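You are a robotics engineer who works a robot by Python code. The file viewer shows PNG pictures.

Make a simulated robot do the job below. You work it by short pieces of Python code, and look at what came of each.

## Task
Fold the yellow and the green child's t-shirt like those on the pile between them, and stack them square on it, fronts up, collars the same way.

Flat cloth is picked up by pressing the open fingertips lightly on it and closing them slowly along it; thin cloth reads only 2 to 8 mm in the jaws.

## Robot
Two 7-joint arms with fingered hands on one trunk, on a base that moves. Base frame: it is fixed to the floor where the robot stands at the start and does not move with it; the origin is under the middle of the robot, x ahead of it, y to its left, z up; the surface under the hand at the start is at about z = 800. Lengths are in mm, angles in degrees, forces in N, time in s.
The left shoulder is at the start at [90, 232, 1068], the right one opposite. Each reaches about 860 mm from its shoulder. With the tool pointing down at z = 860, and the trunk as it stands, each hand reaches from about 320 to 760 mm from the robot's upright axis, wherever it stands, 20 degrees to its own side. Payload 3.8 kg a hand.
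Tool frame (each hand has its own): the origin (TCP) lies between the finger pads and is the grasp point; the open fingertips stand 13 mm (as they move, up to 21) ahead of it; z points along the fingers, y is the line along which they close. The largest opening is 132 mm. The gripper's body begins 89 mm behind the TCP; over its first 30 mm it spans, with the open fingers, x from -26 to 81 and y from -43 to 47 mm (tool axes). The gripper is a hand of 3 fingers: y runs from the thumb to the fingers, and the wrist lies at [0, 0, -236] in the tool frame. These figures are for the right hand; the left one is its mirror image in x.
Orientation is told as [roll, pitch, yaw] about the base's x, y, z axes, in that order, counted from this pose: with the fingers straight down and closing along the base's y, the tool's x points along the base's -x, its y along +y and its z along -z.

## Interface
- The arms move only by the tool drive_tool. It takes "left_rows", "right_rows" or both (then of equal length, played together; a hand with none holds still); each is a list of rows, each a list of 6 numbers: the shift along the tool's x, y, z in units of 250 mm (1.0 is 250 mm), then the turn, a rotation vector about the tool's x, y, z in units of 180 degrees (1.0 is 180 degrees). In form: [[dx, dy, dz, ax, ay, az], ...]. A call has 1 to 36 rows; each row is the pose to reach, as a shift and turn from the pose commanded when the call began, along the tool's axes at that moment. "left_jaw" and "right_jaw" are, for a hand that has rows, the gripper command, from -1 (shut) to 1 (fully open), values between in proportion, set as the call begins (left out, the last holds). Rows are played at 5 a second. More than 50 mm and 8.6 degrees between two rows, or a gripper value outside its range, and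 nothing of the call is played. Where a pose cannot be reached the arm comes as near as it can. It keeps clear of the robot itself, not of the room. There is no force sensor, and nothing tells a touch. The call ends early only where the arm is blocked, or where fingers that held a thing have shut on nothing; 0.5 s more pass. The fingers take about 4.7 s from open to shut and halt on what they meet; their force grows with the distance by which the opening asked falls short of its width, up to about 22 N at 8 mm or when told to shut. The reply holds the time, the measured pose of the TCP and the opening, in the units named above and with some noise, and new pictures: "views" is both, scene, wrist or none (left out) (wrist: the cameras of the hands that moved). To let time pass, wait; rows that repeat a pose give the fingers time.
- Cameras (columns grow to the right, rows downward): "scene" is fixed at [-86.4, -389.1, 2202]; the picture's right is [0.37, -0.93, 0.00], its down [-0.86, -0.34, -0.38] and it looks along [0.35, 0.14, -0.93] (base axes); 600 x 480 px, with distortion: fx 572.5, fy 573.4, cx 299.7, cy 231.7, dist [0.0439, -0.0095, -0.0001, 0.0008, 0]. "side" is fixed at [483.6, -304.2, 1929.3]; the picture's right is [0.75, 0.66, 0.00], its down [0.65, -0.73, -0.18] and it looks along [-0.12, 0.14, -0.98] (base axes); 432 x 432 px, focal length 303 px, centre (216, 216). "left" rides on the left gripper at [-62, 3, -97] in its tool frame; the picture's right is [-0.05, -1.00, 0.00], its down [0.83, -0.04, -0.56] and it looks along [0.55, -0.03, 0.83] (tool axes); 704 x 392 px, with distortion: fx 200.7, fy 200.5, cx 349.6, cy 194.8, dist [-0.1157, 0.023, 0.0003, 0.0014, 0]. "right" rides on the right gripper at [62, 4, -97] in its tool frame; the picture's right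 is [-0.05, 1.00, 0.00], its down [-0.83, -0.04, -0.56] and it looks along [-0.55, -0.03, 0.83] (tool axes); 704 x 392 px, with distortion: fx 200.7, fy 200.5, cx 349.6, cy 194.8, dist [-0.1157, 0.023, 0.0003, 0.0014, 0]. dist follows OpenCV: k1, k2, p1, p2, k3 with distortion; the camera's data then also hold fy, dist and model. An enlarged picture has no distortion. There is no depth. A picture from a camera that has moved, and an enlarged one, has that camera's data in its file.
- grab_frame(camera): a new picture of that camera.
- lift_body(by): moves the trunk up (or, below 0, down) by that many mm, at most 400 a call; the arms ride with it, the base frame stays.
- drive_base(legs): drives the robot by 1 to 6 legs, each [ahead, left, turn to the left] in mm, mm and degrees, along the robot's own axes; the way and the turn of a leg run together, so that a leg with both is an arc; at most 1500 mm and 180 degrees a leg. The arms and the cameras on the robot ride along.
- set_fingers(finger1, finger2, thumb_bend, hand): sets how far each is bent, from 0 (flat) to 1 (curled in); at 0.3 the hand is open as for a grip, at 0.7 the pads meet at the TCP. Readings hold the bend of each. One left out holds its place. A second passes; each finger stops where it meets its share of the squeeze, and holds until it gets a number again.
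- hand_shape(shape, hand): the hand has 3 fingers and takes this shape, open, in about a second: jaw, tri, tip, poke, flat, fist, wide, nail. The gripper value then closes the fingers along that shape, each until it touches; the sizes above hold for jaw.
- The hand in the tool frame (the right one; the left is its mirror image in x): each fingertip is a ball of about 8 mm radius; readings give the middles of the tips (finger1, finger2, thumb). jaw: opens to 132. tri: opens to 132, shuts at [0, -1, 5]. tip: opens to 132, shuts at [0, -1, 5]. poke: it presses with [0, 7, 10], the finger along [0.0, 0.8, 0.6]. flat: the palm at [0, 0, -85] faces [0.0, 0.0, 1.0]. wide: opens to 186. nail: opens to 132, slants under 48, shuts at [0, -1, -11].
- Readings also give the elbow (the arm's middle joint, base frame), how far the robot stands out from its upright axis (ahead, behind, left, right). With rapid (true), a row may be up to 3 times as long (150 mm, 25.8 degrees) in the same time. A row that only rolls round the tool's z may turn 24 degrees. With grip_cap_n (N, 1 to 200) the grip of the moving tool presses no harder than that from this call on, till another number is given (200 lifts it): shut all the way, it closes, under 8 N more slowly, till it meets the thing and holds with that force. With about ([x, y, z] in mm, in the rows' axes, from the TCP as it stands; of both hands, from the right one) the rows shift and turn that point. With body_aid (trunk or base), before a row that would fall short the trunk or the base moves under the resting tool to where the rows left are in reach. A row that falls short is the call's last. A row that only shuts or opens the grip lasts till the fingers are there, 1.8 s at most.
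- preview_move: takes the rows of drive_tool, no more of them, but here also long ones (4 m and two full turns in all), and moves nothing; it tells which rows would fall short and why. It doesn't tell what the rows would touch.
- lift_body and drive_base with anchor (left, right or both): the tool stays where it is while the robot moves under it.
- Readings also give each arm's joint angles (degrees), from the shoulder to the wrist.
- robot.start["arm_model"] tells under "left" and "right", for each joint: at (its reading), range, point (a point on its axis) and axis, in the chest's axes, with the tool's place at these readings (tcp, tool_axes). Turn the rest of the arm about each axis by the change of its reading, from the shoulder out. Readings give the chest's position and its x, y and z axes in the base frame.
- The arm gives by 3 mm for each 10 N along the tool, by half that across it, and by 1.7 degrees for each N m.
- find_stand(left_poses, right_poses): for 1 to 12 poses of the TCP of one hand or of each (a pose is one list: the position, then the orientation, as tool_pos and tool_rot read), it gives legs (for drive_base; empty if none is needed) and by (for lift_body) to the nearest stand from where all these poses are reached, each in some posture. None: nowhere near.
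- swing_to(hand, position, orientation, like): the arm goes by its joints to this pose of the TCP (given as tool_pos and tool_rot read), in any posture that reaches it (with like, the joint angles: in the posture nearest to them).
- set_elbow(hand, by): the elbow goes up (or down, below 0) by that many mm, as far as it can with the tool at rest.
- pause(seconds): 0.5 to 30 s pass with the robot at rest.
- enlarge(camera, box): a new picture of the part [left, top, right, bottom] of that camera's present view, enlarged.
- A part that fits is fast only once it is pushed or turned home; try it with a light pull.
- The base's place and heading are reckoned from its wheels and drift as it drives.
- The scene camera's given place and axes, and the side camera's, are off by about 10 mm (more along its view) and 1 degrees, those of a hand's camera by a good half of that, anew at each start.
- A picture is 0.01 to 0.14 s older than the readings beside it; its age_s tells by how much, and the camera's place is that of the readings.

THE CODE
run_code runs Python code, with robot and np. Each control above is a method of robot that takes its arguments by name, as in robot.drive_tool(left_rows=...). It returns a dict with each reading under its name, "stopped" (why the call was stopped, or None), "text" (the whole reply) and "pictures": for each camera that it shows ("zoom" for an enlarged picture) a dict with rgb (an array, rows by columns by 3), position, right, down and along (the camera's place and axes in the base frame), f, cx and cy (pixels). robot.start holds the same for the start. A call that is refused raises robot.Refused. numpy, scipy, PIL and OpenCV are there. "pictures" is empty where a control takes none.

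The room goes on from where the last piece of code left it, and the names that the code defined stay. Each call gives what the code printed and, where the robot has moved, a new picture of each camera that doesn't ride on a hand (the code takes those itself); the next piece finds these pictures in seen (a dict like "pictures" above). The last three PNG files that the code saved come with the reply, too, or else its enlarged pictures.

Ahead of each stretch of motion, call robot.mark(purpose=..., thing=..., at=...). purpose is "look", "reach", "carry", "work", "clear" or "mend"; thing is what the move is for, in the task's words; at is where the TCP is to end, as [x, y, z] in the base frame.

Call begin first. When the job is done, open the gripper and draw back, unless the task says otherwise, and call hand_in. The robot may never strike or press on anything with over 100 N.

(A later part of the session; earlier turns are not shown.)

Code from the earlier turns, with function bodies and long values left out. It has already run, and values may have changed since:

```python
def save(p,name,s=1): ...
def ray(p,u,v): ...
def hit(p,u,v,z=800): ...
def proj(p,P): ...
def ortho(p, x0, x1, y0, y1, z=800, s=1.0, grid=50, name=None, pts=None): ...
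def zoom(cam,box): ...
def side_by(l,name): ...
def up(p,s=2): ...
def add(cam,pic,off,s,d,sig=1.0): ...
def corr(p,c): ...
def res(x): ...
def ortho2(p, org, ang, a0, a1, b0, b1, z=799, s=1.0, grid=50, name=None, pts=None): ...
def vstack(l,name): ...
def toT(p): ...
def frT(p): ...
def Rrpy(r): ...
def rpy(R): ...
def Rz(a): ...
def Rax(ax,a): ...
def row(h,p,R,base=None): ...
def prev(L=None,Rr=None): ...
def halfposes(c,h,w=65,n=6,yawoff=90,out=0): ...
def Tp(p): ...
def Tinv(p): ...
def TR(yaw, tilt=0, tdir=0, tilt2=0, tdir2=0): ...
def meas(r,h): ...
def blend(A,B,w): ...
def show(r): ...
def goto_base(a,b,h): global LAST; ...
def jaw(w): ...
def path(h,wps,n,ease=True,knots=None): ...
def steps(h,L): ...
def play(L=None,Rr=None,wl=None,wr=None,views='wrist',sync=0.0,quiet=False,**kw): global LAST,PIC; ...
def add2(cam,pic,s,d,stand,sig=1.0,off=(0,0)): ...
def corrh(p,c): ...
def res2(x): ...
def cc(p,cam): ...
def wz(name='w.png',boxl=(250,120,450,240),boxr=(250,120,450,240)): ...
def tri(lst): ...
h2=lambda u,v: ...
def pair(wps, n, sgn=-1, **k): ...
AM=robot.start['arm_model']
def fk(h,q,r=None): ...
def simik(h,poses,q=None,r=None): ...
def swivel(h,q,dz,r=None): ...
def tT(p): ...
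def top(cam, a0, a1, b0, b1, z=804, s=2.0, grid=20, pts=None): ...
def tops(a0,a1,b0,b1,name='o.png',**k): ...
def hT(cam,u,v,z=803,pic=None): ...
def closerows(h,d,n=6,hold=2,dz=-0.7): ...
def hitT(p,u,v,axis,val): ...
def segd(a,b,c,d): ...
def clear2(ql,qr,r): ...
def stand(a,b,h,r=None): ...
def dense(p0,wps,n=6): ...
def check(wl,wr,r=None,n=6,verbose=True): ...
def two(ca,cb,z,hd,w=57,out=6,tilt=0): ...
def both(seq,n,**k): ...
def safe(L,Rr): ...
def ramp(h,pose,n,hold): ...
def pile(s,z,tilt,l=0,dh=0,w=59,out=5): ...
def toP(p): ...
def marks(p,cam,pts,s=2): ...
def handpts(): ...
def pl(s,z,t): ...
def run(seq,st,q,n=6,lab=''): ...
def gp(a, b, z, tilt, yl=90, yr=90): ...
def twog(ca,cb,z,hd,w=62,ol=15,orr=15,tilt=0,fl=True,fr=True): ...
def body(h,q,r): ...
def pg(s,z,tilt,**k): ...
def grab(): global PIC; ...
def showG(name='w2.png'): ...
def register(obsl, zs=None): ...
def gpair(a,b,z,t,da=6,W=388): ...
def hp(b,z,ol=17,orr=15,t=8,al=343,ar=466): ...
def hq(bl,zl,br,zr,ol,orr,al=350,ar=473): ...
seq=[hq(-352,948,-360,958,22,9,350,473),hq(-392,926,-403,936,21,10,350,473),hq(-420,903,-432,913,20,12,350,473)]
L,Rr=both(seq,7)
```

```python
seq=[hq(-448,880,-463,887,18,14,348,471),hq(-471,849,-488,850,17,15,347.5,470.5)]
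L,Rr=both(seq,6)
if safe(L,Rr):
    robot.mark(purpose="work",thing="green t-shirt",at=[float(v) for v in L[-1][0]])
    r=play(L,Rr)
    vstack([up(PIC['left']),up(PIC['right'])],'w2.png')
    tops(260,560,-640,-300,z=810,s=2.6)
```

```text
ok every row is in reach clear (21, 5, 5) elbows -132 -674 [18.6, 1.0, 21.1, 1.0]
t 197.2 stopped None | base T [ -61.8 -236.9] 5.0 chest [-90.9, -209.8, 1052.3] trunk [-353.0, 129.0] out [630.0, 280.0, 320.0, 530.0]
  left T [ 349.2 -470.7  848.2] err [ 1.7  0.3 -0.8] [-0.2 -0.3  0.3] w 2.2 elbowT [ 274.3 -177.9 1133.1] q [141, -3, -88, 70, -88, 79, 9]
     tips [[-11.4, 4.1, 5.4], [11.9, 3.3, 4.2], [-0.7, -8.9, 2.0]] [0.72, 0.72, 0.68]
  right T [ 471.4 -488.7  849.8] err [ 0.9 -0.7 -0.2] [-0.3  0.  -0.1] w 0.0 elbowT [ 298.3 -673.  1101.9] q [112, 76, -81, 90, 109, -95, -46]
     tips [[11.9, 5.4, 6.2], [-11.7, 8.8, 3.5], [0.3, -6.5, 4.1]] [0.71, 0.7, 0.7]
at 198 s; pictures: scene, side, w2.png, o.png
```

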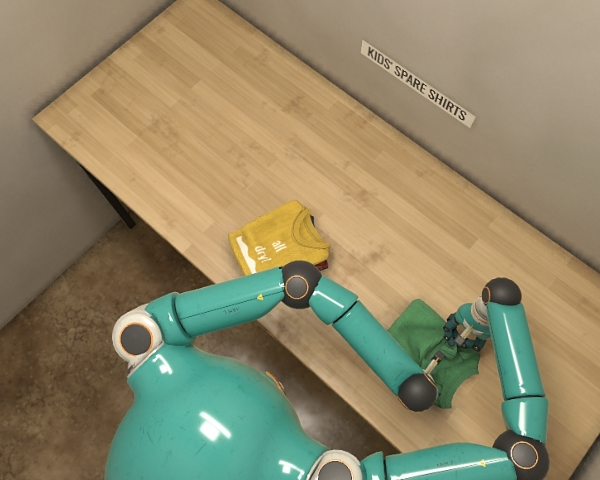

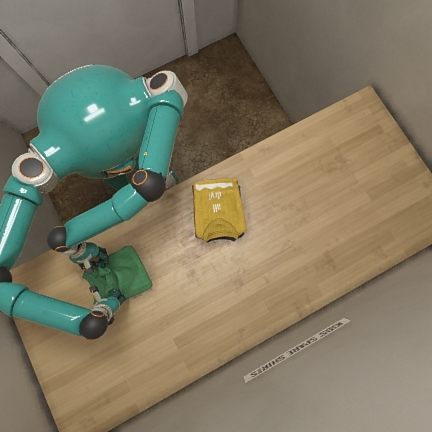

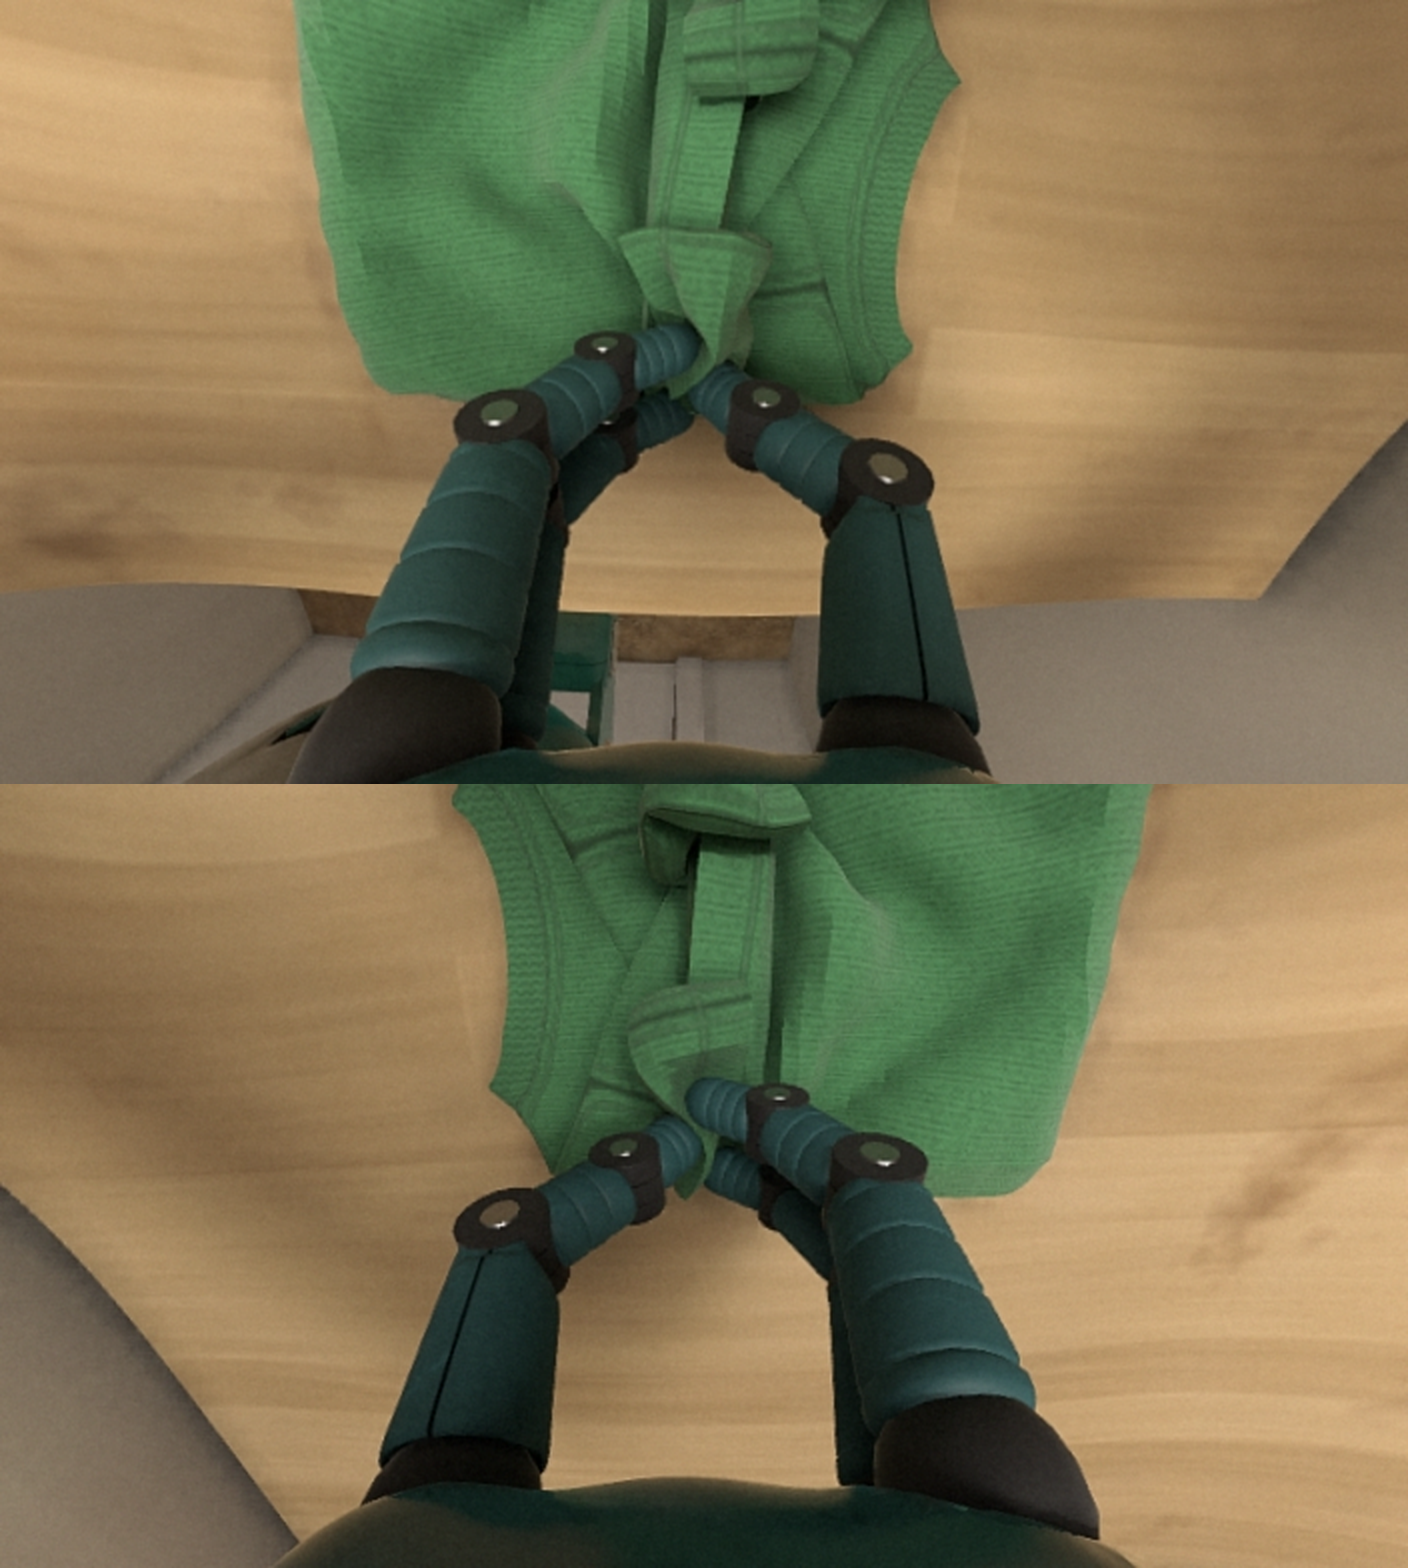

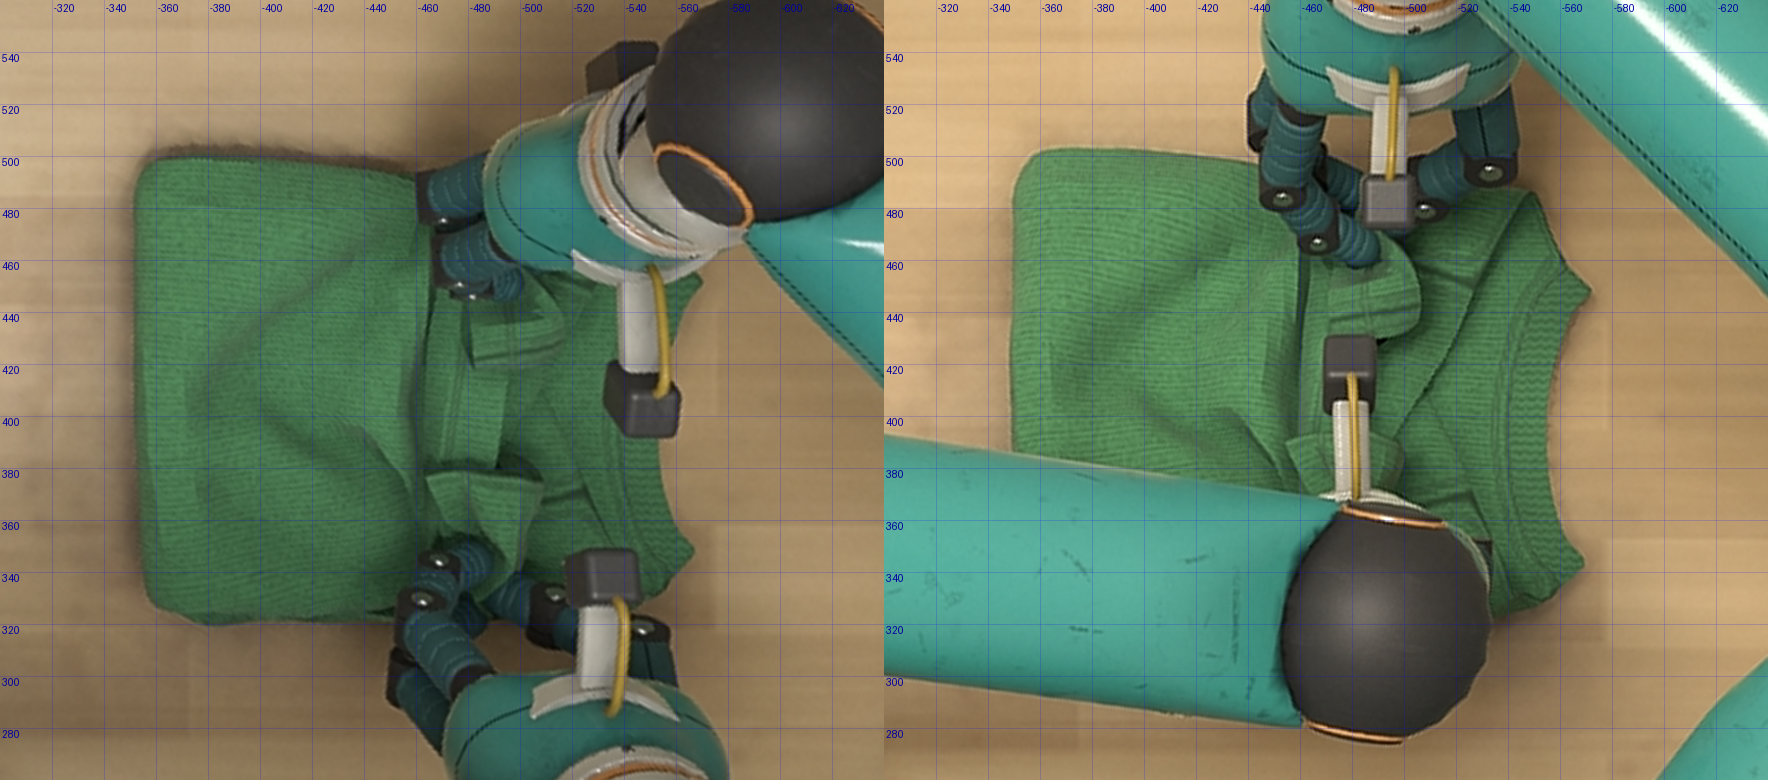

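```python
def hj(bl,br,z,t,al=353,ar=483,ol=15,orr=14): return (Tp([al,bl,z]),TR(0,ol,0,t,90)),(Tp([ar,br,z]),TR(0,orr,180,t,90))
seq=[hq(-473,851,-490,852,17,15,347.5,470.5),hq(-474,862,-491,863,17,15,347,471),hq(-462,900,-476,900,17,14,348,474),hj(-410,-414,900,-3),hj(-364,-365,866,-5)]
L,Rr=both(seq,16,knots=[0.27,0.4,0.58,0.78,1],ease=False)
if safe(L,Rr):
    robot.mark(purpose="reach",thing="green t-shirt",at=[float(v) for v in L[-1][0]])
    r=play(L,Rr,34,34)
    vstack([up(PIC['left']),up(PIC['right'])],'w2.png')
    tops(260,560,-640,-300,z=810,s=2.6)
```

```text
ok every row is in reach clear (20, 5, 5) elbows -53 -674 [19.2, 1.1, 22.8, 0.9]
t 202.2 stopped None | base T [ -61.9 -237. ] 5.0 chest [-91.0, -210.0, 1052.7] trunk [-353.0, 129.0] out [650.0, 280.0, 300.0, 440.0]
  left T [ 353.4 -364.4  865.2] err [ 0.4 -0.4 -0.8] [-0.2 -0.1  0.3] w 34.9 elbowT [ 317.5  -53.6 1158. ] q [137, 21, -87, 100, -91, 74, 16]
     tips [[-12.3, 25.4, 6.5], [12.1, 25.0, 4.7], [0.7, -27.0, 4.6]] [0.59, 0.6, 0.59]
  right T [ 483.6 -364.5  865.2] err [ 0.6  0.5 -0.8] [ 0.1 -0.1  0.1] w 32.8 elbowT [ 354.2 -577.9 1101.7] q [118, 57, -81, 83, 108, -99, -32]
     tips [[11.9, 24.6, 5.4], [-12.1, 24.4, 4.7], [0.2, -26.0, 4.2]] [0.6, 0.6, 0.6]
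at 202 s; pictures: scene, side, w2.png, o.png
```

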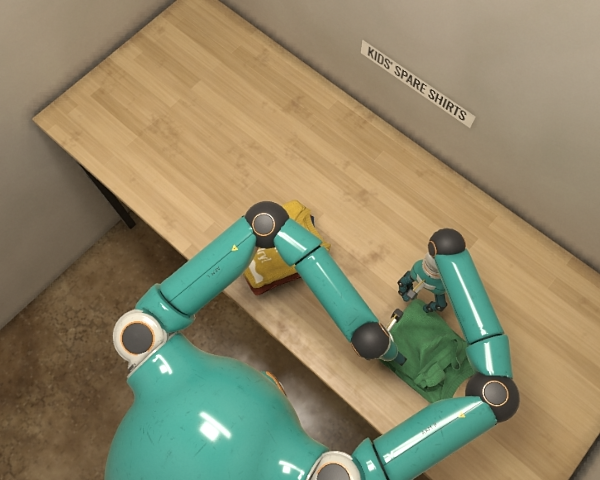

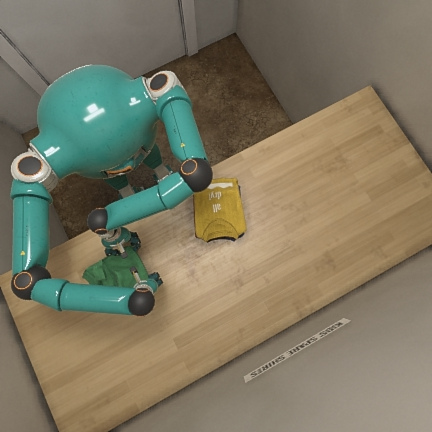

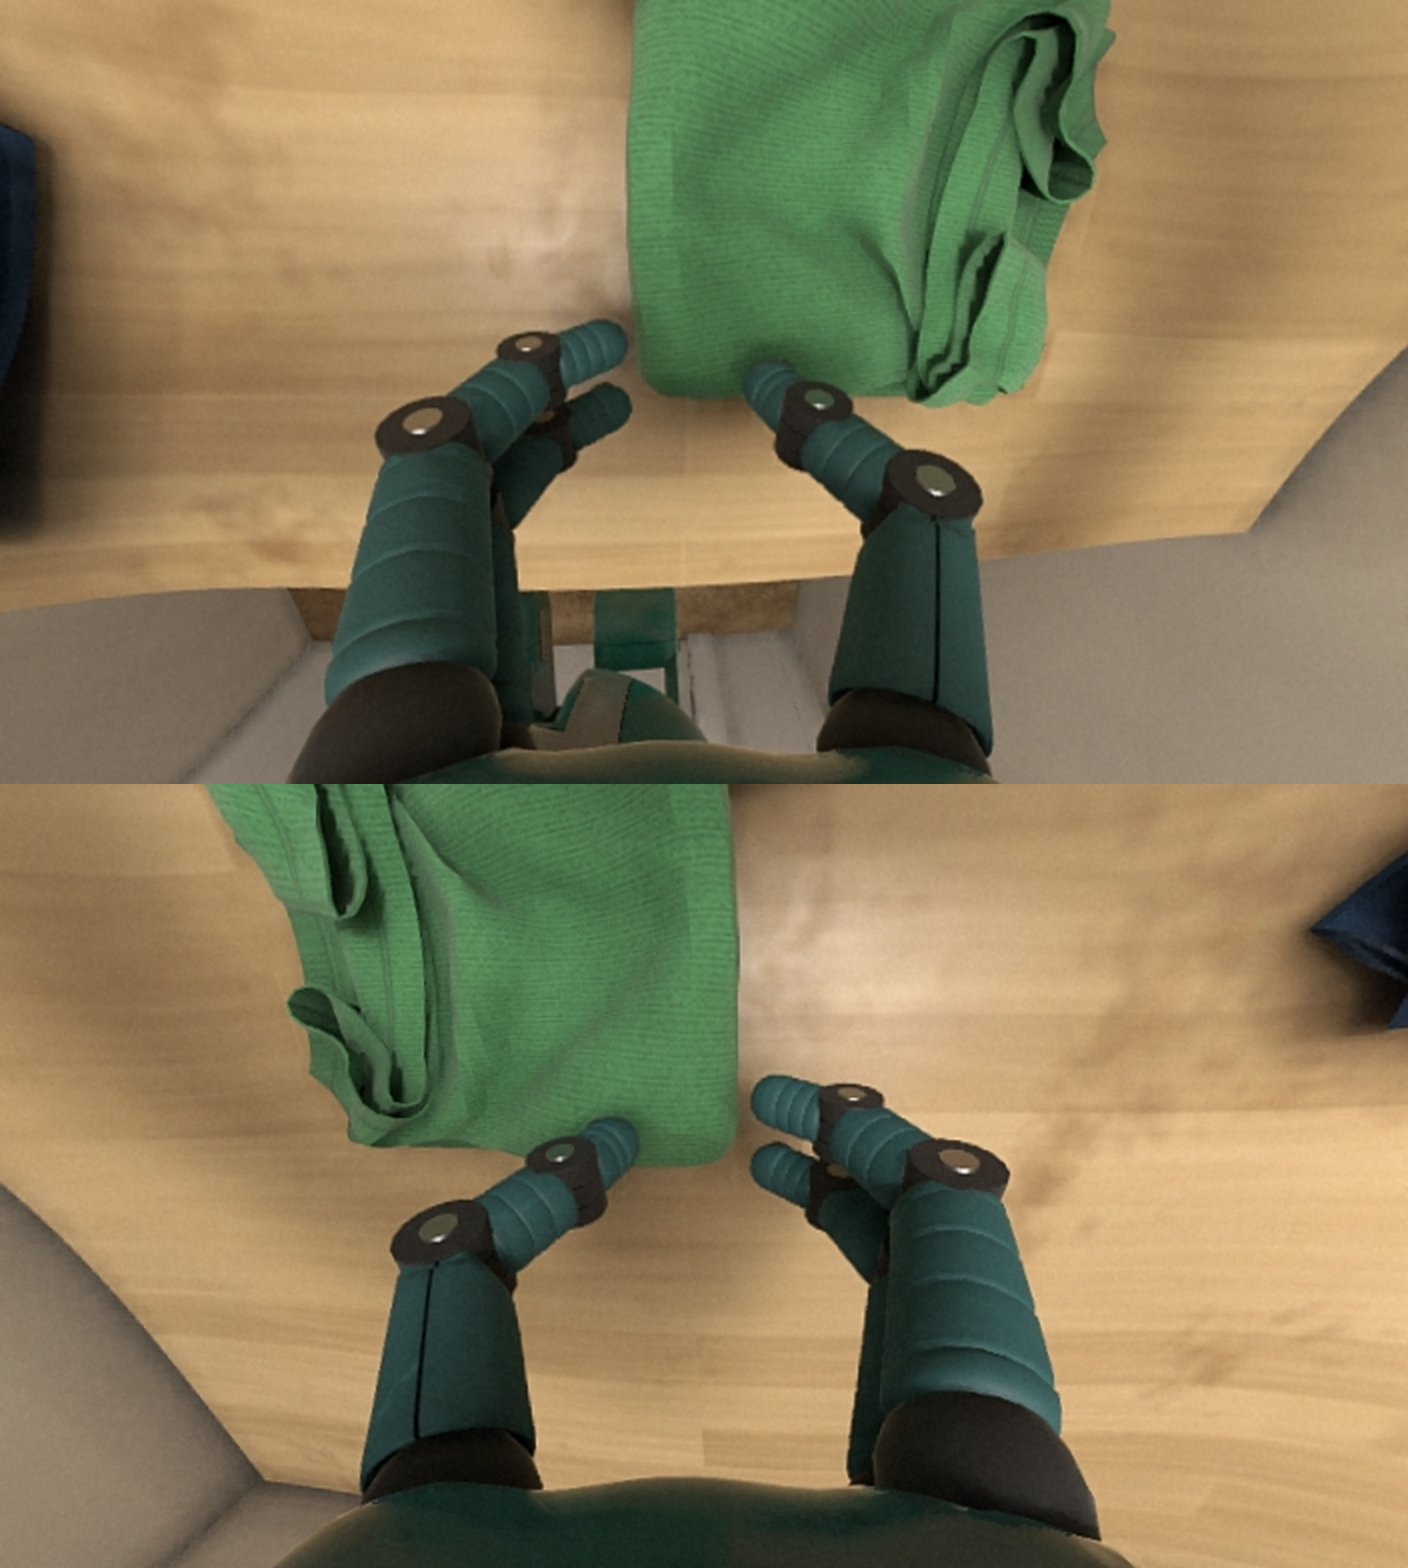

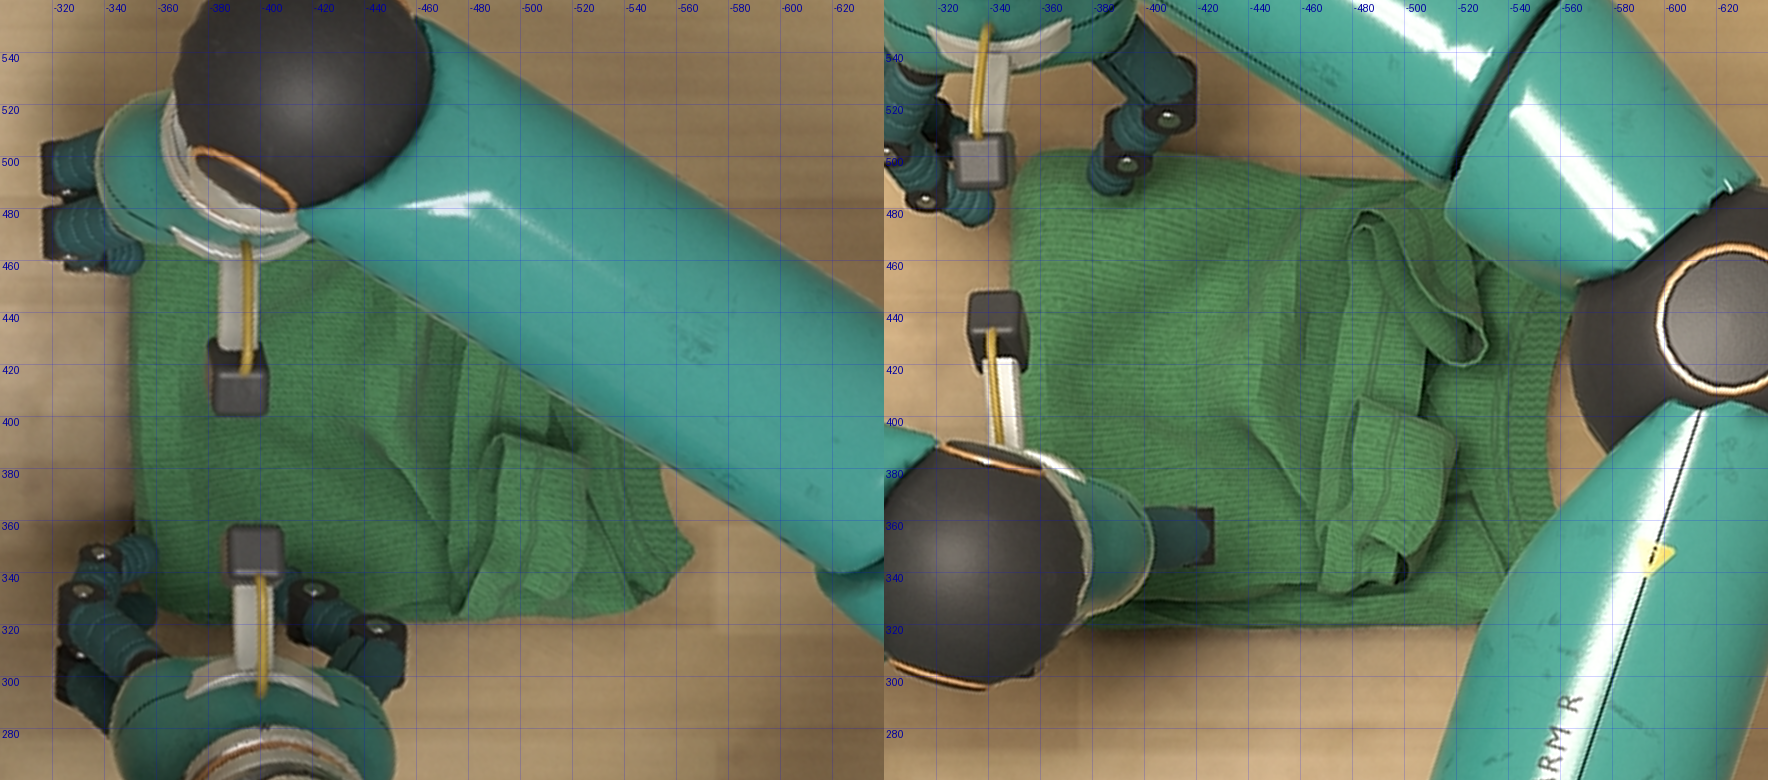

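```python
for c,u,v,z in [('left',637,330,812),('left',630,260,812),('left',645,378,812),('left',700,397,808),('left',860,397,808),('right',738,1100-784,812),('right',739,1000-784,812),('right',690,1164-784,810),('right',500,1152-784,810)]:
    print(c,u,v,hT(c,u,v,z).round(1))
a=zoom('left',[400,0,600,230]); b=zoom('right',[100,0,300,230]); side_by([a,b],'w.png')
```

```text
left 637 330 [ 359.6 -349.6  812. ]
left 630 260 [ 387.8 -346.8  812. ]
left 645 378 [ 338.7 -353.   812. ]
left 700 397 [ 328.6 -377.9  808. ]
left 860 397 [ 328.7 -456.5  808. ]
right 738 316 [ 479.3 -352.3  812. ]
right 739 216 [ 440.4 -351.1  812. ]
right 690 380 [ 507.6 -374.   810. ]
right 500 368 [ 499.8 -464.7  810. ]
at 202 s; pictures: w.png
```

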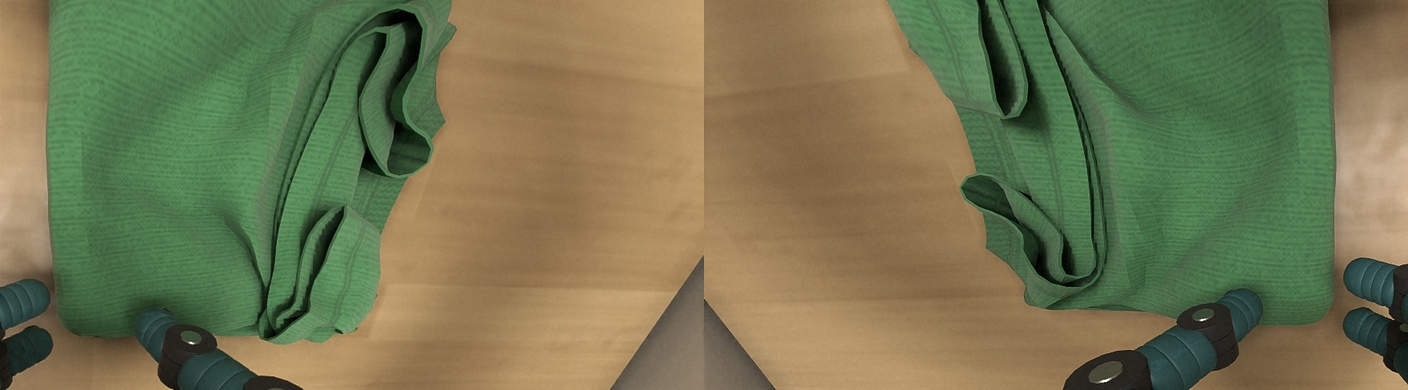

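```python
g=hj(-360.5,-366,816,-6,355,482,15,15)
L,Rr=both([hj(-360,-365,836,-6,355,482,15,15),g],6)
if safe(L,Rr):
    robot.mark(purpose="reach",thing="green t-shirt",at=[float(v) for v in L[-1][0]])
    r=play(L,Rr)
    wz(boxl=(250,120,450,240),boxr=(250,120,450,240))
```

```text
ok every row is in reach clear (19, 5, 5) elbows -49 -578 [12.6, 0.4, 12.5, 0.6]
t 203.9 stopped None | base T [ -61.8 -236.9] 5.0 chest [-92.0, -209.2, 1052.7] trunk [-353.0, 129.0] out [650.0, 280.0, 310.0, 440.0]
  left T [ 355.5 -359.5  819.4] err [0.5 1.  3.4] [ 0.1 -0.3  0.2] w 34.6 elbowT [ 324.4  -52.3 1131. ] q [133, 20, -91, 101, -96, 71, 18]
     tips [[-12.3, 25.4, 6.5], [12.1, 25.0, 4.7], [0.0, -26.2, 3.3]] [0.59, 0.6, 0.6]
  right T [ 481.9 -364.1  819.4] err [-0.1  1.9  3.4] [ 0.4 -0.2  0.3] w 33.8 elbowT [ 358.  -573.5 1081.9] q [114, 55, -83, 82, 106, -95, -33]
     tips [[11.9, 24.6, 5.4], [-11.8, 23.9, 3.8], [0.2, -26.0, 4.2]] [0.6, 0.61, 0.6]
at 204 s; pictures: scene, side, w.png
```

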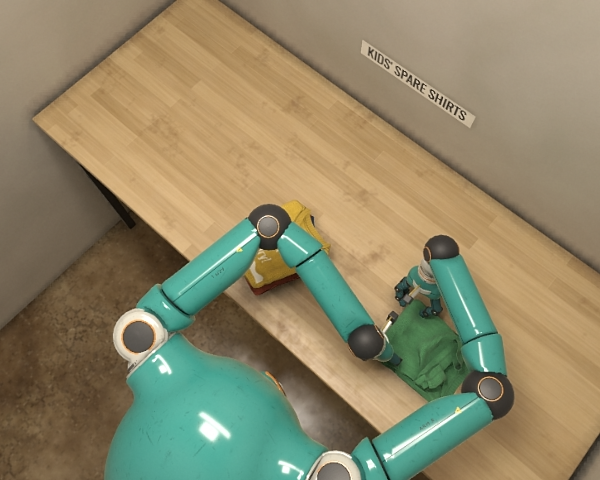

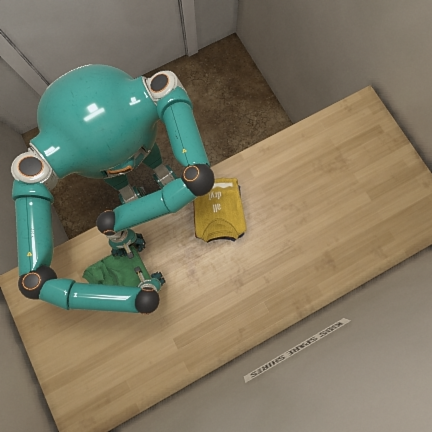

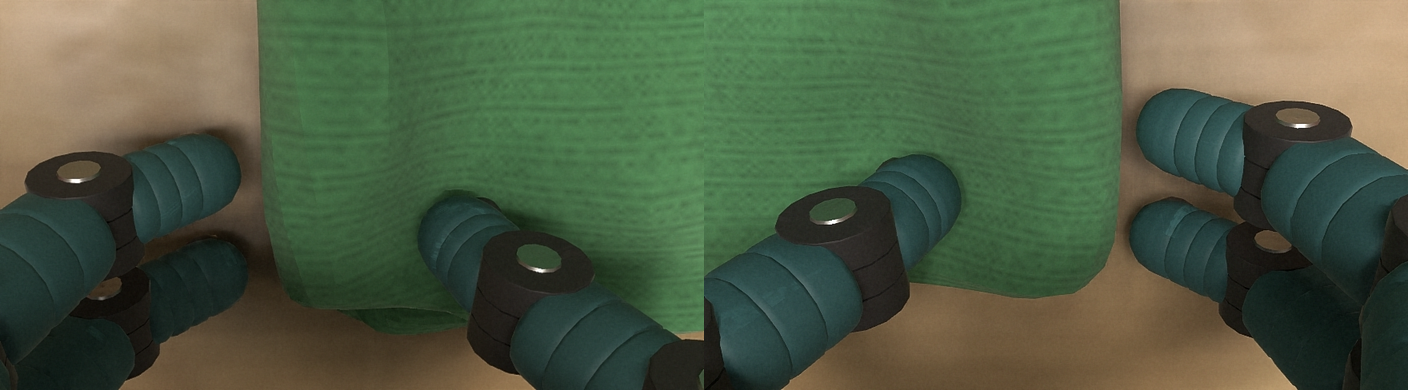

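```python
g=hj(-372.5,-378,816,-11,355,482,15,15)
L=ramp('left',g[0],6,2); Rr=ramp('right',g[1],6,2)
if safe(L,Rr):
    robot.mark(purpose="reach",thing="green t-shirt",at=[float(v) for v in L[-1][0]])
    r=play(L,Rr,0,0)
    wz(boxl=(250,120,450,240),boxr=(250,120,450,240))
```

```text
ok every row is in reach clear (19, 5, 5) elbows -43 -572 [2.0, 0.8, 2.0, 0.8]
t 209.3 stopped None | base T [ -61.8 -236.9] 5.0 chest [-91.7, -208.9, 1052.5] trunk [-353.0, 129.0] out [650.0, 280.0, 300.0, 430.0]
  left T [ 355.6 -371.5  818.8] err [0.6 1.  2.8] [-0.1  0.1  0.2] w 3.2 elbowT [ 327.5  -42.5 1124.1] q [131, 21, -90, 103, -100, 67, 20]
     tips [[-12.9, 5.0, 6.0], [11.3, 6.0, 5.3], [-0.4, -18.4, 5.3]] [0.71, 0.7, 0.65]
  right T [ 482.7 -374.8  819.6] err [0.7 3.2 3.6] [ 0.2 -0.2  0.2] w 0.0 elbowT [ 360.7 -566.1 1084.1] q [116, 54, -85, 82, 104, -98, -31]
     tips [[11.8, 5.8, 7.0], [-12.0, 8.0, 7.0], [0.4, -15.5, 4.0]] [0.7, 0.7, 0.68]
at 209 s; pictures: scene, side, w.png
```

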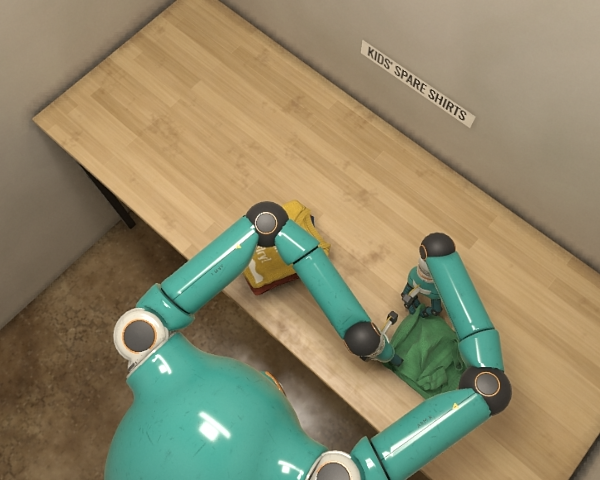

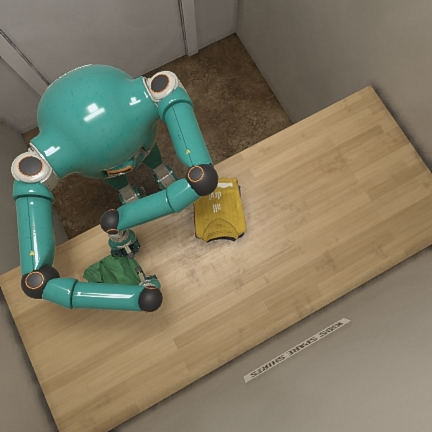

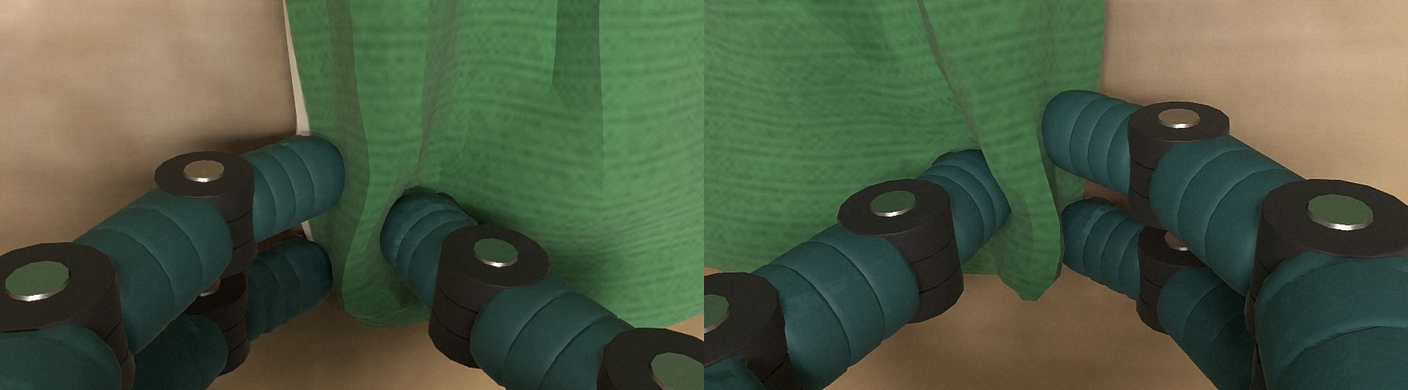

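```python
seq=[hj(-374,-379,840,-9,355,482,15,15),hj(-378,-382,905,-3,354,481,18,12)]
L,Rr=both(seq,7)
if safe(L,Rr):
    robot.mark(purpose="carry",thing="green t-shirt",at=[float(v) for v in L[-1][0]])
    r=play(L,Rr)
    vstack([up(PIC['left']),up(PIC['right'])],'w2.png')
```

```text
ok every row is in reach clear (19, 5, 5) elbows -45 -600 [20.1, 2.1, 20.1, 2.1]
t 211.5 stopped None | base T [ -61.8 -236.9] 5.0 chest [-90.6, -210.0, 1051.8] trunk [-353.0, 129.0] out [640.0, 280.0, 310.0, 460.0]
  left T [ 354.6 -378.1  905.2] err [ 0.6 -0.1  0.2] [ 0.1  0.1 -0. ] w 3.2 elbowT [ 305.   -72.7 1181.2] q [142, 18, -85, 96, -87, 79, 14]
     tips [[-11.6, 3.9, 6.9], [11.8, 3.7, 5.7], [-0.2, -13.9, 2.3]] [0.71, 0.72, 0.66]
  right T [ 481.8 -381.7  904.2] err [ 0.8  0.3 -0.8] [ 0.2 -0.   0.1] w 0.0 elbowT [ 341.2 -600.8 1124. ] q [121, 62, -80, 87, 110, -100, -33]
     tips [[11.5, 5.1, 6.5], [-12.2, 5.5, 5.7], [0.2, -13.8, 5.3]] [0.71, 0.71, 0.68]
at 212 s; pictures: scene, side, w2.png
```

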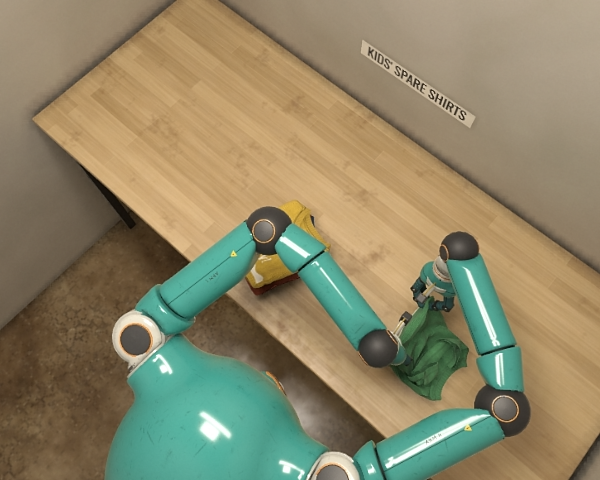

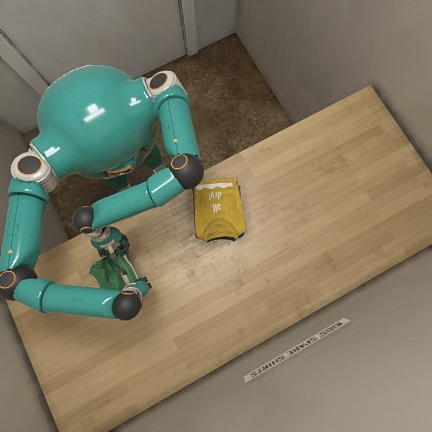

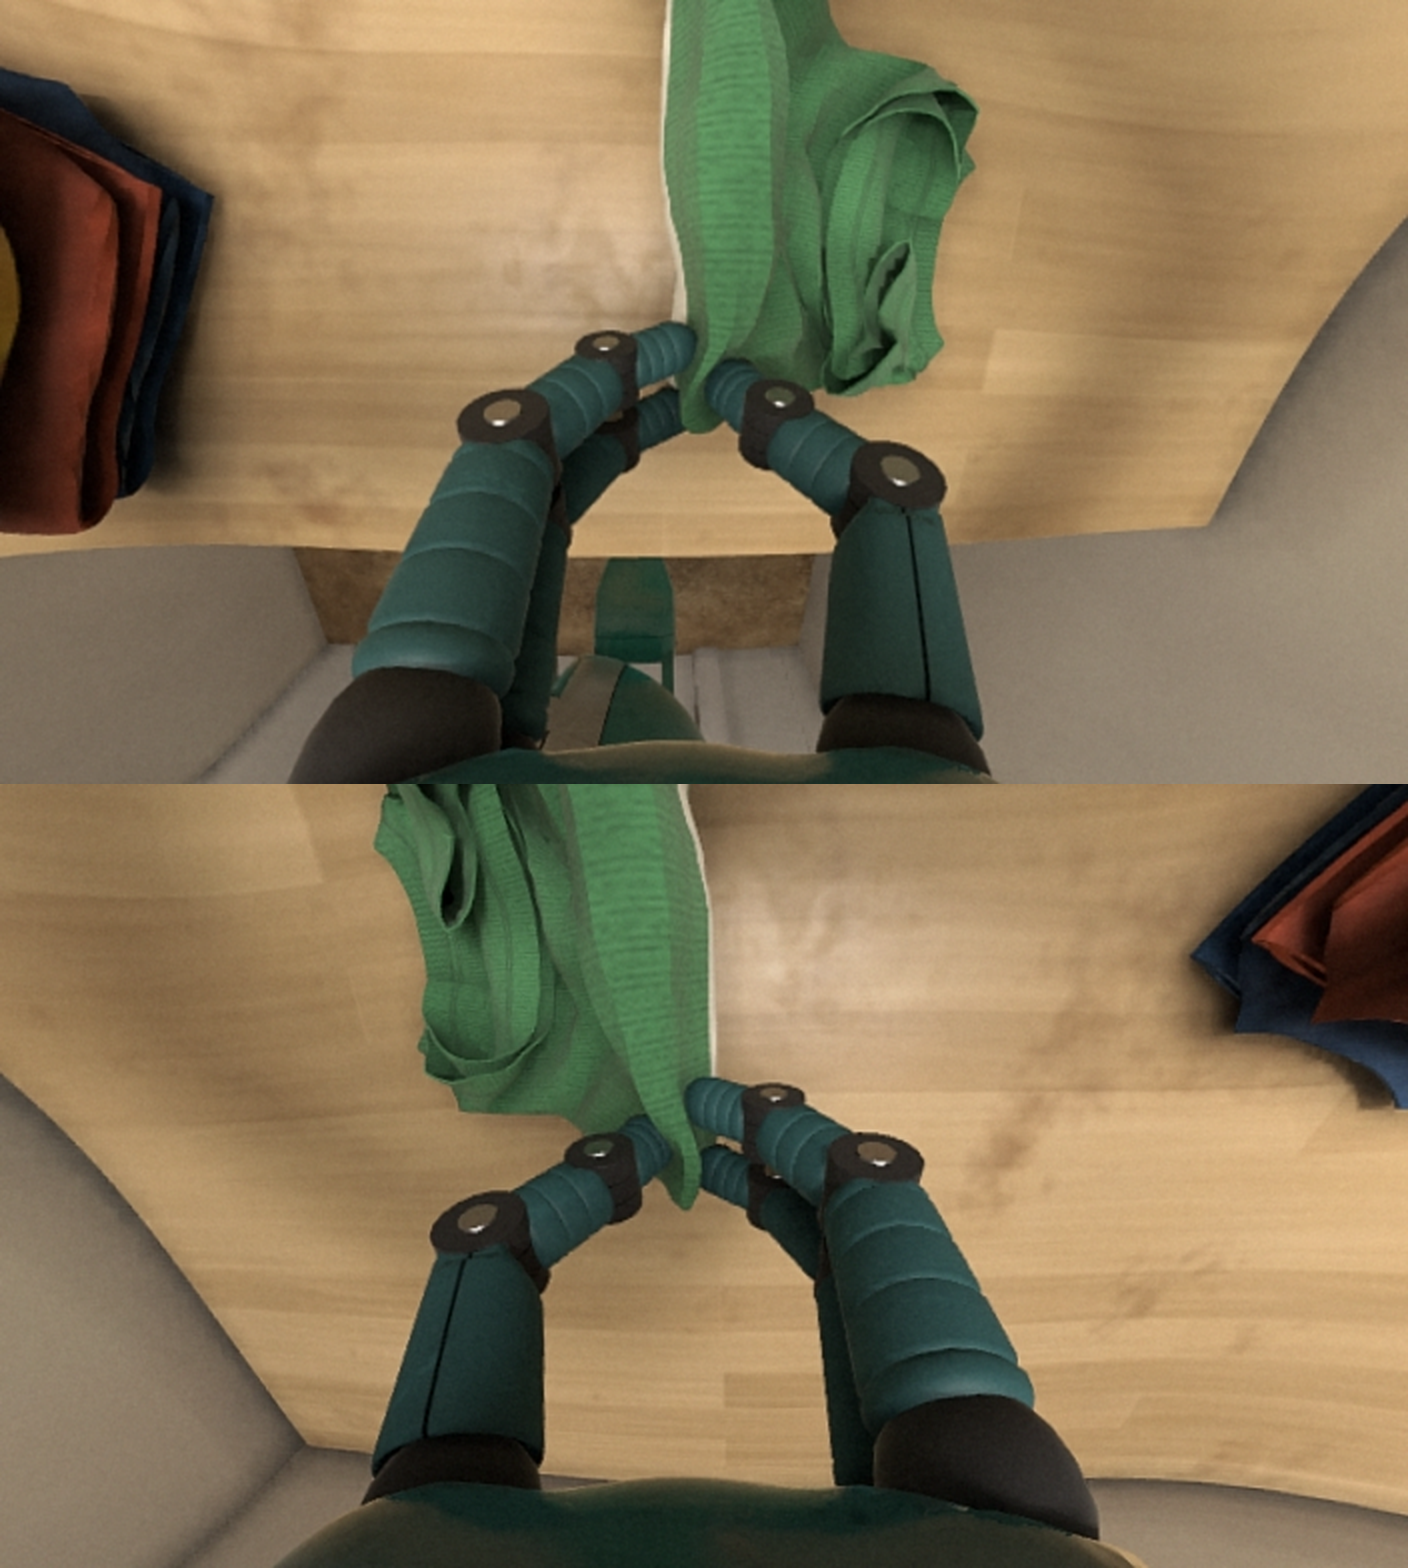

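```python
W=63.5
seq=[twog(418,-376,985,87,W,22,8),twog(440,-340,1060,72,W,22,8),twog(490,-270,1100,42,W,19,11),twog(560,-183,1118,2,W,15,15,tilt=10)]
L,Rr=both(seq,22)
safe(L,Rr)
for h,X in(('left',L),('right',Rr)):
    o=simik(h,X)
    for i in range(0,22,3): print(h,Tinv(X[i][0]).round(),np.round(o[i][0]).astype(int).tolist(),Tinv(o[i][1][3]).round())
```

```text
ok every row is in reach clear (18, 5, 5) elbows 101 -607 [35.6, 8.2, 27.8, 8.2]
left [ 354. -378.  914.] [143, 19, -84, 96, -87, 80, 14] [ 303.  -73. 1187.]
left [ 354. -376.  949.] [146, 20, -82, 95, -85, 83, 11] [ 295.  -72. 1206.]
left [ 358. -364. 1009.] [150, 24, -78, 94, -81, 86, 2] [ 284.  -55. 1234.]
left [ 391. -300. 1072.] [147, 38, -72, 96, -77, 88, -26] [ 285.   28. 1238.]
left [ 449. -221. 1100.] [140, 48, -66, 87, -72, 92, -68] [ 287.   90. 1211.]
left [ 501. -166. 1113.] [138, 49, -65, 74, -74, 97, -102] [ 288.  101. 1201.]
left [ 537. -135. 1117.] [137, 48, -65, 63, -75, 100, -125] [ 292.   93. 1198.]
left [ 558. -120. 1118.] [138, 46, -65, 54, -76, 101, -139] [ 296.   81. 1198.]
right [ 481. -382.  914.] [122, 63, -79, 87, 110, -101, -32] [ 339. -602. 1128.]
right [ 481. -381.  949.] [125, 64, -78, 87, 112, -102, -31] [ 334. -606. 1143.]
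right [ 484. -376. 1009.] [131, 64, -76, 83, 114, -106, -26] [ 328. -600. 1169.]
right [ 507. -352. 1072.] [138, 57, -77, 66, 116, -112, -14] [ 334. -555. 1198.]
right [ 533. -316. 1100.] [142, 49, -79, 51, 118, -112, 4] [ 339. -508. 1212.]
right [ 550. -283. 1113.] [143, 49, -80, 53, 117, -103, 25] [ 335. -507. 1219.]
right [ 558. -260. 1117.] [144, 49, -81, 57, 116, -96, 40] [ 332. -506. 1224.]
right [ 562. -246. 1118.] [145, 49, -82, 59, 115, -93, 48] [ 331. -505. 1227.]
at 212 s; pictures: scene, side
```

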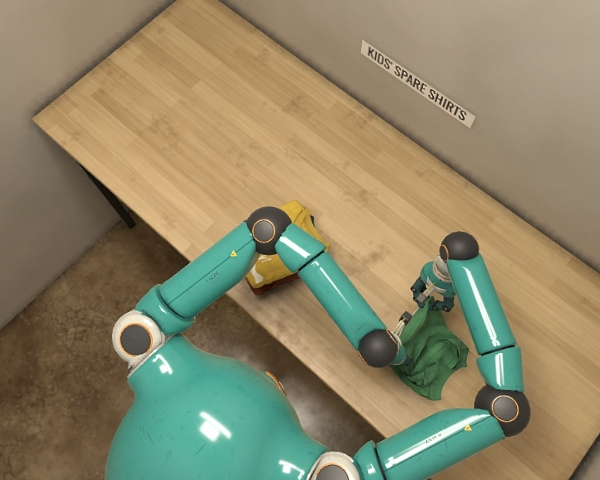

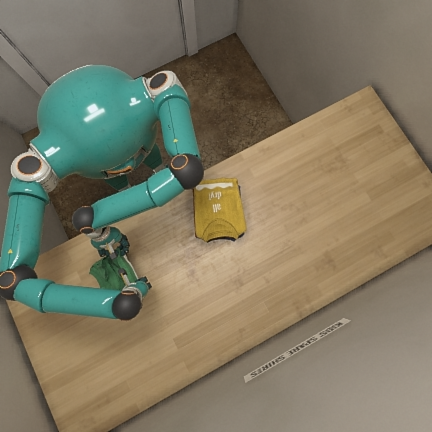

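```python
print(AM['left']['range'],AM['right']['range'])
q=(simik('left',L)[-1][0],simik('right',Rr)[-1][0])
lay=[(265,1092,12),(242,1070,12),(200,1058,9),(160,1045,8),(116,1021,10),(82,990,14),(52,952,17),(33,915,19),(14,892,19)]
for st in [(-90,140,-20),(-100,120,-15),(-85,100,-12)]:
    run([pg(s,z,t,w=W) for s,z,t in lay],st,q)
```

```text
[[-66.0, 170.0], [-23.0, 147.0], [-147.0, 147.0], [2.0, 144.0], [-164.0, 164.0], [-115.0, 115.0], [-172.0, 172.0]] [[-66.0, 170.0], [-23.0, 147.0], [-147.0, 147.0], [2.0, 144.0], [-164.0, 164.0], [-115.0, 115.0], [-172.0, 172.0]]
--  (-90, 140, -20)
0 (19, 5, 5)  l: q=[135, 46, -66, 57, -78, 97, -139] viol[] err0 elb_b=282 chest=467 | r: q=[143, 49, -82, 61, 112, -88, 48] viol[] err0 elb_b=-274 chest=471 |
1 (19, 5, 5)  l: q=[132, 51, -65, 69, -78, 94, -133] viol[] err0 elb_b=311 chest=473 | r: q=[141, 53, -82, 73, 112, -85, 54] viol[] err0 elb_b=-296 chest=474 |
2 (19, 5, 5)  l: q=[130, 56, -64, 80, -74, 95, -126] viol[] err0 elb_b=336 chest=486 | r: q=[141, 57, -82, 83, 114, -84, 60] viol[] err0 elb_b=-313 chest=485 |
3 (19, 5, 5)  l: q=[128, 60, -63, 91, -72, 93, -119] viol[] err0 elb_b=362 chest=494 | r: q=[141, 61, -82, 93, 115, -82, 67] viol[] err0 elb_b=-328 chest=484 |
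4 (19, 5, 5)  l: q=[125, 65, -62, 106, -73, 89, -111] viol[] err0 elb_b=394 chest=468 | r: q=[141, 65, -82, 108, 112, -77, 76] viol[] err0 elb_b=-343 chest=452 |
5 (19, 5, 5)  l: q=[123, 70, -62, 120, -78, 83, -103] viol[] err0 elb_b=419 chest=420 | r: q=[141, 68, -83, 121, 105, -72, 86] viol[] err0 elb_b=-353 chest=398 |
6 (19, 5, 5)  l: q=[119, 72, -63, 132, -85, 79, -96] viol[] err0 elb_b=434 chest=370 | r: q=[140, 68, -85, 132, 96, -68, 97] viol[] err0 elb_b=-356 chest=346 |
7 (19, 5, 5)  l: q=[116, 73, -65, 139, -93, 76, -89] viol[] err0 elb_b=439 chest=337 | r: q=[137, 67, -88, 139, 86, -66, 106] viol[] err0 elb_b=-356 chest=310 |
8 (19, 5, 5)  l: q=[113, 72, -67, 144, -98, 75, -85] viol[] err0 elb_b=439 chest=316 | r: q=[136, 65, -90, 143, 80, -66, 113] viol[] err0 elb_b=-353 chest=287 |
--  (-100, 120, -15)
0 (19, 5, 5)  l: q=[137, 39, -66, 47, -78, 97, -146] viol[] err0 elb_b=291 chest=450 | r: q=[143, 54, -83, 66, 112, -88, 52] viol[] err0 elb_b=-296 chest=473 |
1 (19, 5, 5)  l: q=[133, 45, -65, 62, -78, 94, -139] viol[] err0 elb_b=297 chest=454 | r: q=[141, 58, -83, 77, 111, -85, 58] viol[] err0 elb_b=-316 chest=487 |
2 (19, 5, 5)  l: q=[131, 50, -64, 74, -75, 95, -131] viol[] err0 elb_b=327 chest=471 | r: q=[141, 62, -83, 86, 114, -84, 64] viol[] err0 elb_b=-331 chest=496 |
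3 (19, 5, 5)  l: q=[128, 55, -63, 86, -73, 94, -124] viol[] err0 elb_b=355 chest=484 | r: q=[142, 65, -82, 97, 114, -82, 71] viol[] err0 elb_b=-344 chest=488 |
4 (19, 5, 5)  l: q=[126, 61, -62, 102, -74, 89, -116] viol[] err0 elb_b=391 chest=471 | r: q=[142, 69, -83, 110, 111, -78, 80] viol[] err0 elb_b=-357 chest=452 |
5 (19, 5, 5)  l: q=[122, 66, -62, 116, -78, 83, -109] viol[] err0 elb_b=419 chest=428 | r: q=[142, 71, -84, 123, 104, -73, 90] viol[] err0 elb_b=-365 chest=396 |
6 (19, 5, 5)  l: q=[119, 69, -63, 128, -85, 78, -101] viol[] err0 elb_b=439 chest=380 | r: q=[141, 70, -86, 134, 95, -69, 102] viol[] err0 elb_b=-366 chest=343 |
7 (19, 5, 5)  l: q=[115, 70, -65, 136, -93, 75, -96] viol[] err0 elb_b=447 chest=347 | r: q=[138, 68, -89, 140, 85, -68, 111] viol[] err0 elb_b=-364 chest=306 |
8 (19, 5, 5)  l: q=[113, 70, -66, 140, -97, 74, -92] viol[] err0 elb_b=451 chest=327 | r: q=[136, 66, -90, 144, 80, -68, 118] viol[4] err0 elb_b=-359 chest=283 |
--  (-85, 100, -12)
0 (18, 5, 5)  l: q=[136, 40, -65, 52, -77, 97, -145] viol[] err0 elb_b=294 chest=452 | r: q=[143, 60, -83, 76, 112, -87, 59] viol[] err0 elb_b=-327 chest=476 |
1 (19, 5, 5)  l: q=[133, 45, -64, 66, -77, 94, -138] viol[] err0 elb_b=300 chest=455 | r: q=[142, 63, -83, 85, 111, -84, 64] viol[] err0 elb_b=-343 chest=499 |
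2 (19, 5, 5)  l: q=[131, 50, -63, 77, -74, 95, -131] viol[] err0 elb_b=328 chest=471 | r: q=[142, 66, -83, 94, 114, -84, 70] viol[] err0 elb_b=-355 chest=497 |
3 (19, 5, 5)  l: q=[129, 55, -62, 89, -72, 93, -124] viol[] err0 elb_b=356 chest=482 | r: q=[143, 69, -83, 103, 115, -82, 77] viol[] err0 elb_b=-365 chest=479 |
4 (19, 5, 5)  l: q=[126, 61, -61, 104, -73, 89, -116] viol[] err0 elb_b=391 chest=461 | r: q=[143, 71, -83, 116, 112, -77, 86] viol[] err0 elb_b=-375 chest=434 |
5 (19, 5, 5)  l: q=[122, 65, -61, 118, -77, 83, -109] viol[] err0 elb_b=420 chest=415 | r: q=[144, 72, -84, 128, 105, -73, 97] viol[] err0 elb_b=-378 chest=375 |
6 (19, 5, 5)  l: q=[119, 69, -62, 130, -84, 78, -102] viol[] err0 elb_b=439 chest=367 | r: q=[143, 71, -86, 138, 95, -70, 109] viol[] err0 elb_b=-378 chest=321 |
7 (19, 5, 5)  l: q=[115, 70, -64, 138, -92, 75, -96] viol[] err0 elb_b=447 chest=335 | r: q=[140, 67, -89, 145, 85, -69, 119] viol[4] err0 elb_b=-372 chest=284 |
8 (19, 5, 5)  l: q=[113, 70, -66, 143, -97, 74, -92] viol[] err0 elb_b=451 chest=315 | r: q=[138, 64, -90, 148, 79, -70, 127] viol[4] err0 elb_b=-362 chest=260 |
at 212 s; pictures: none, as the robot has not moved
```

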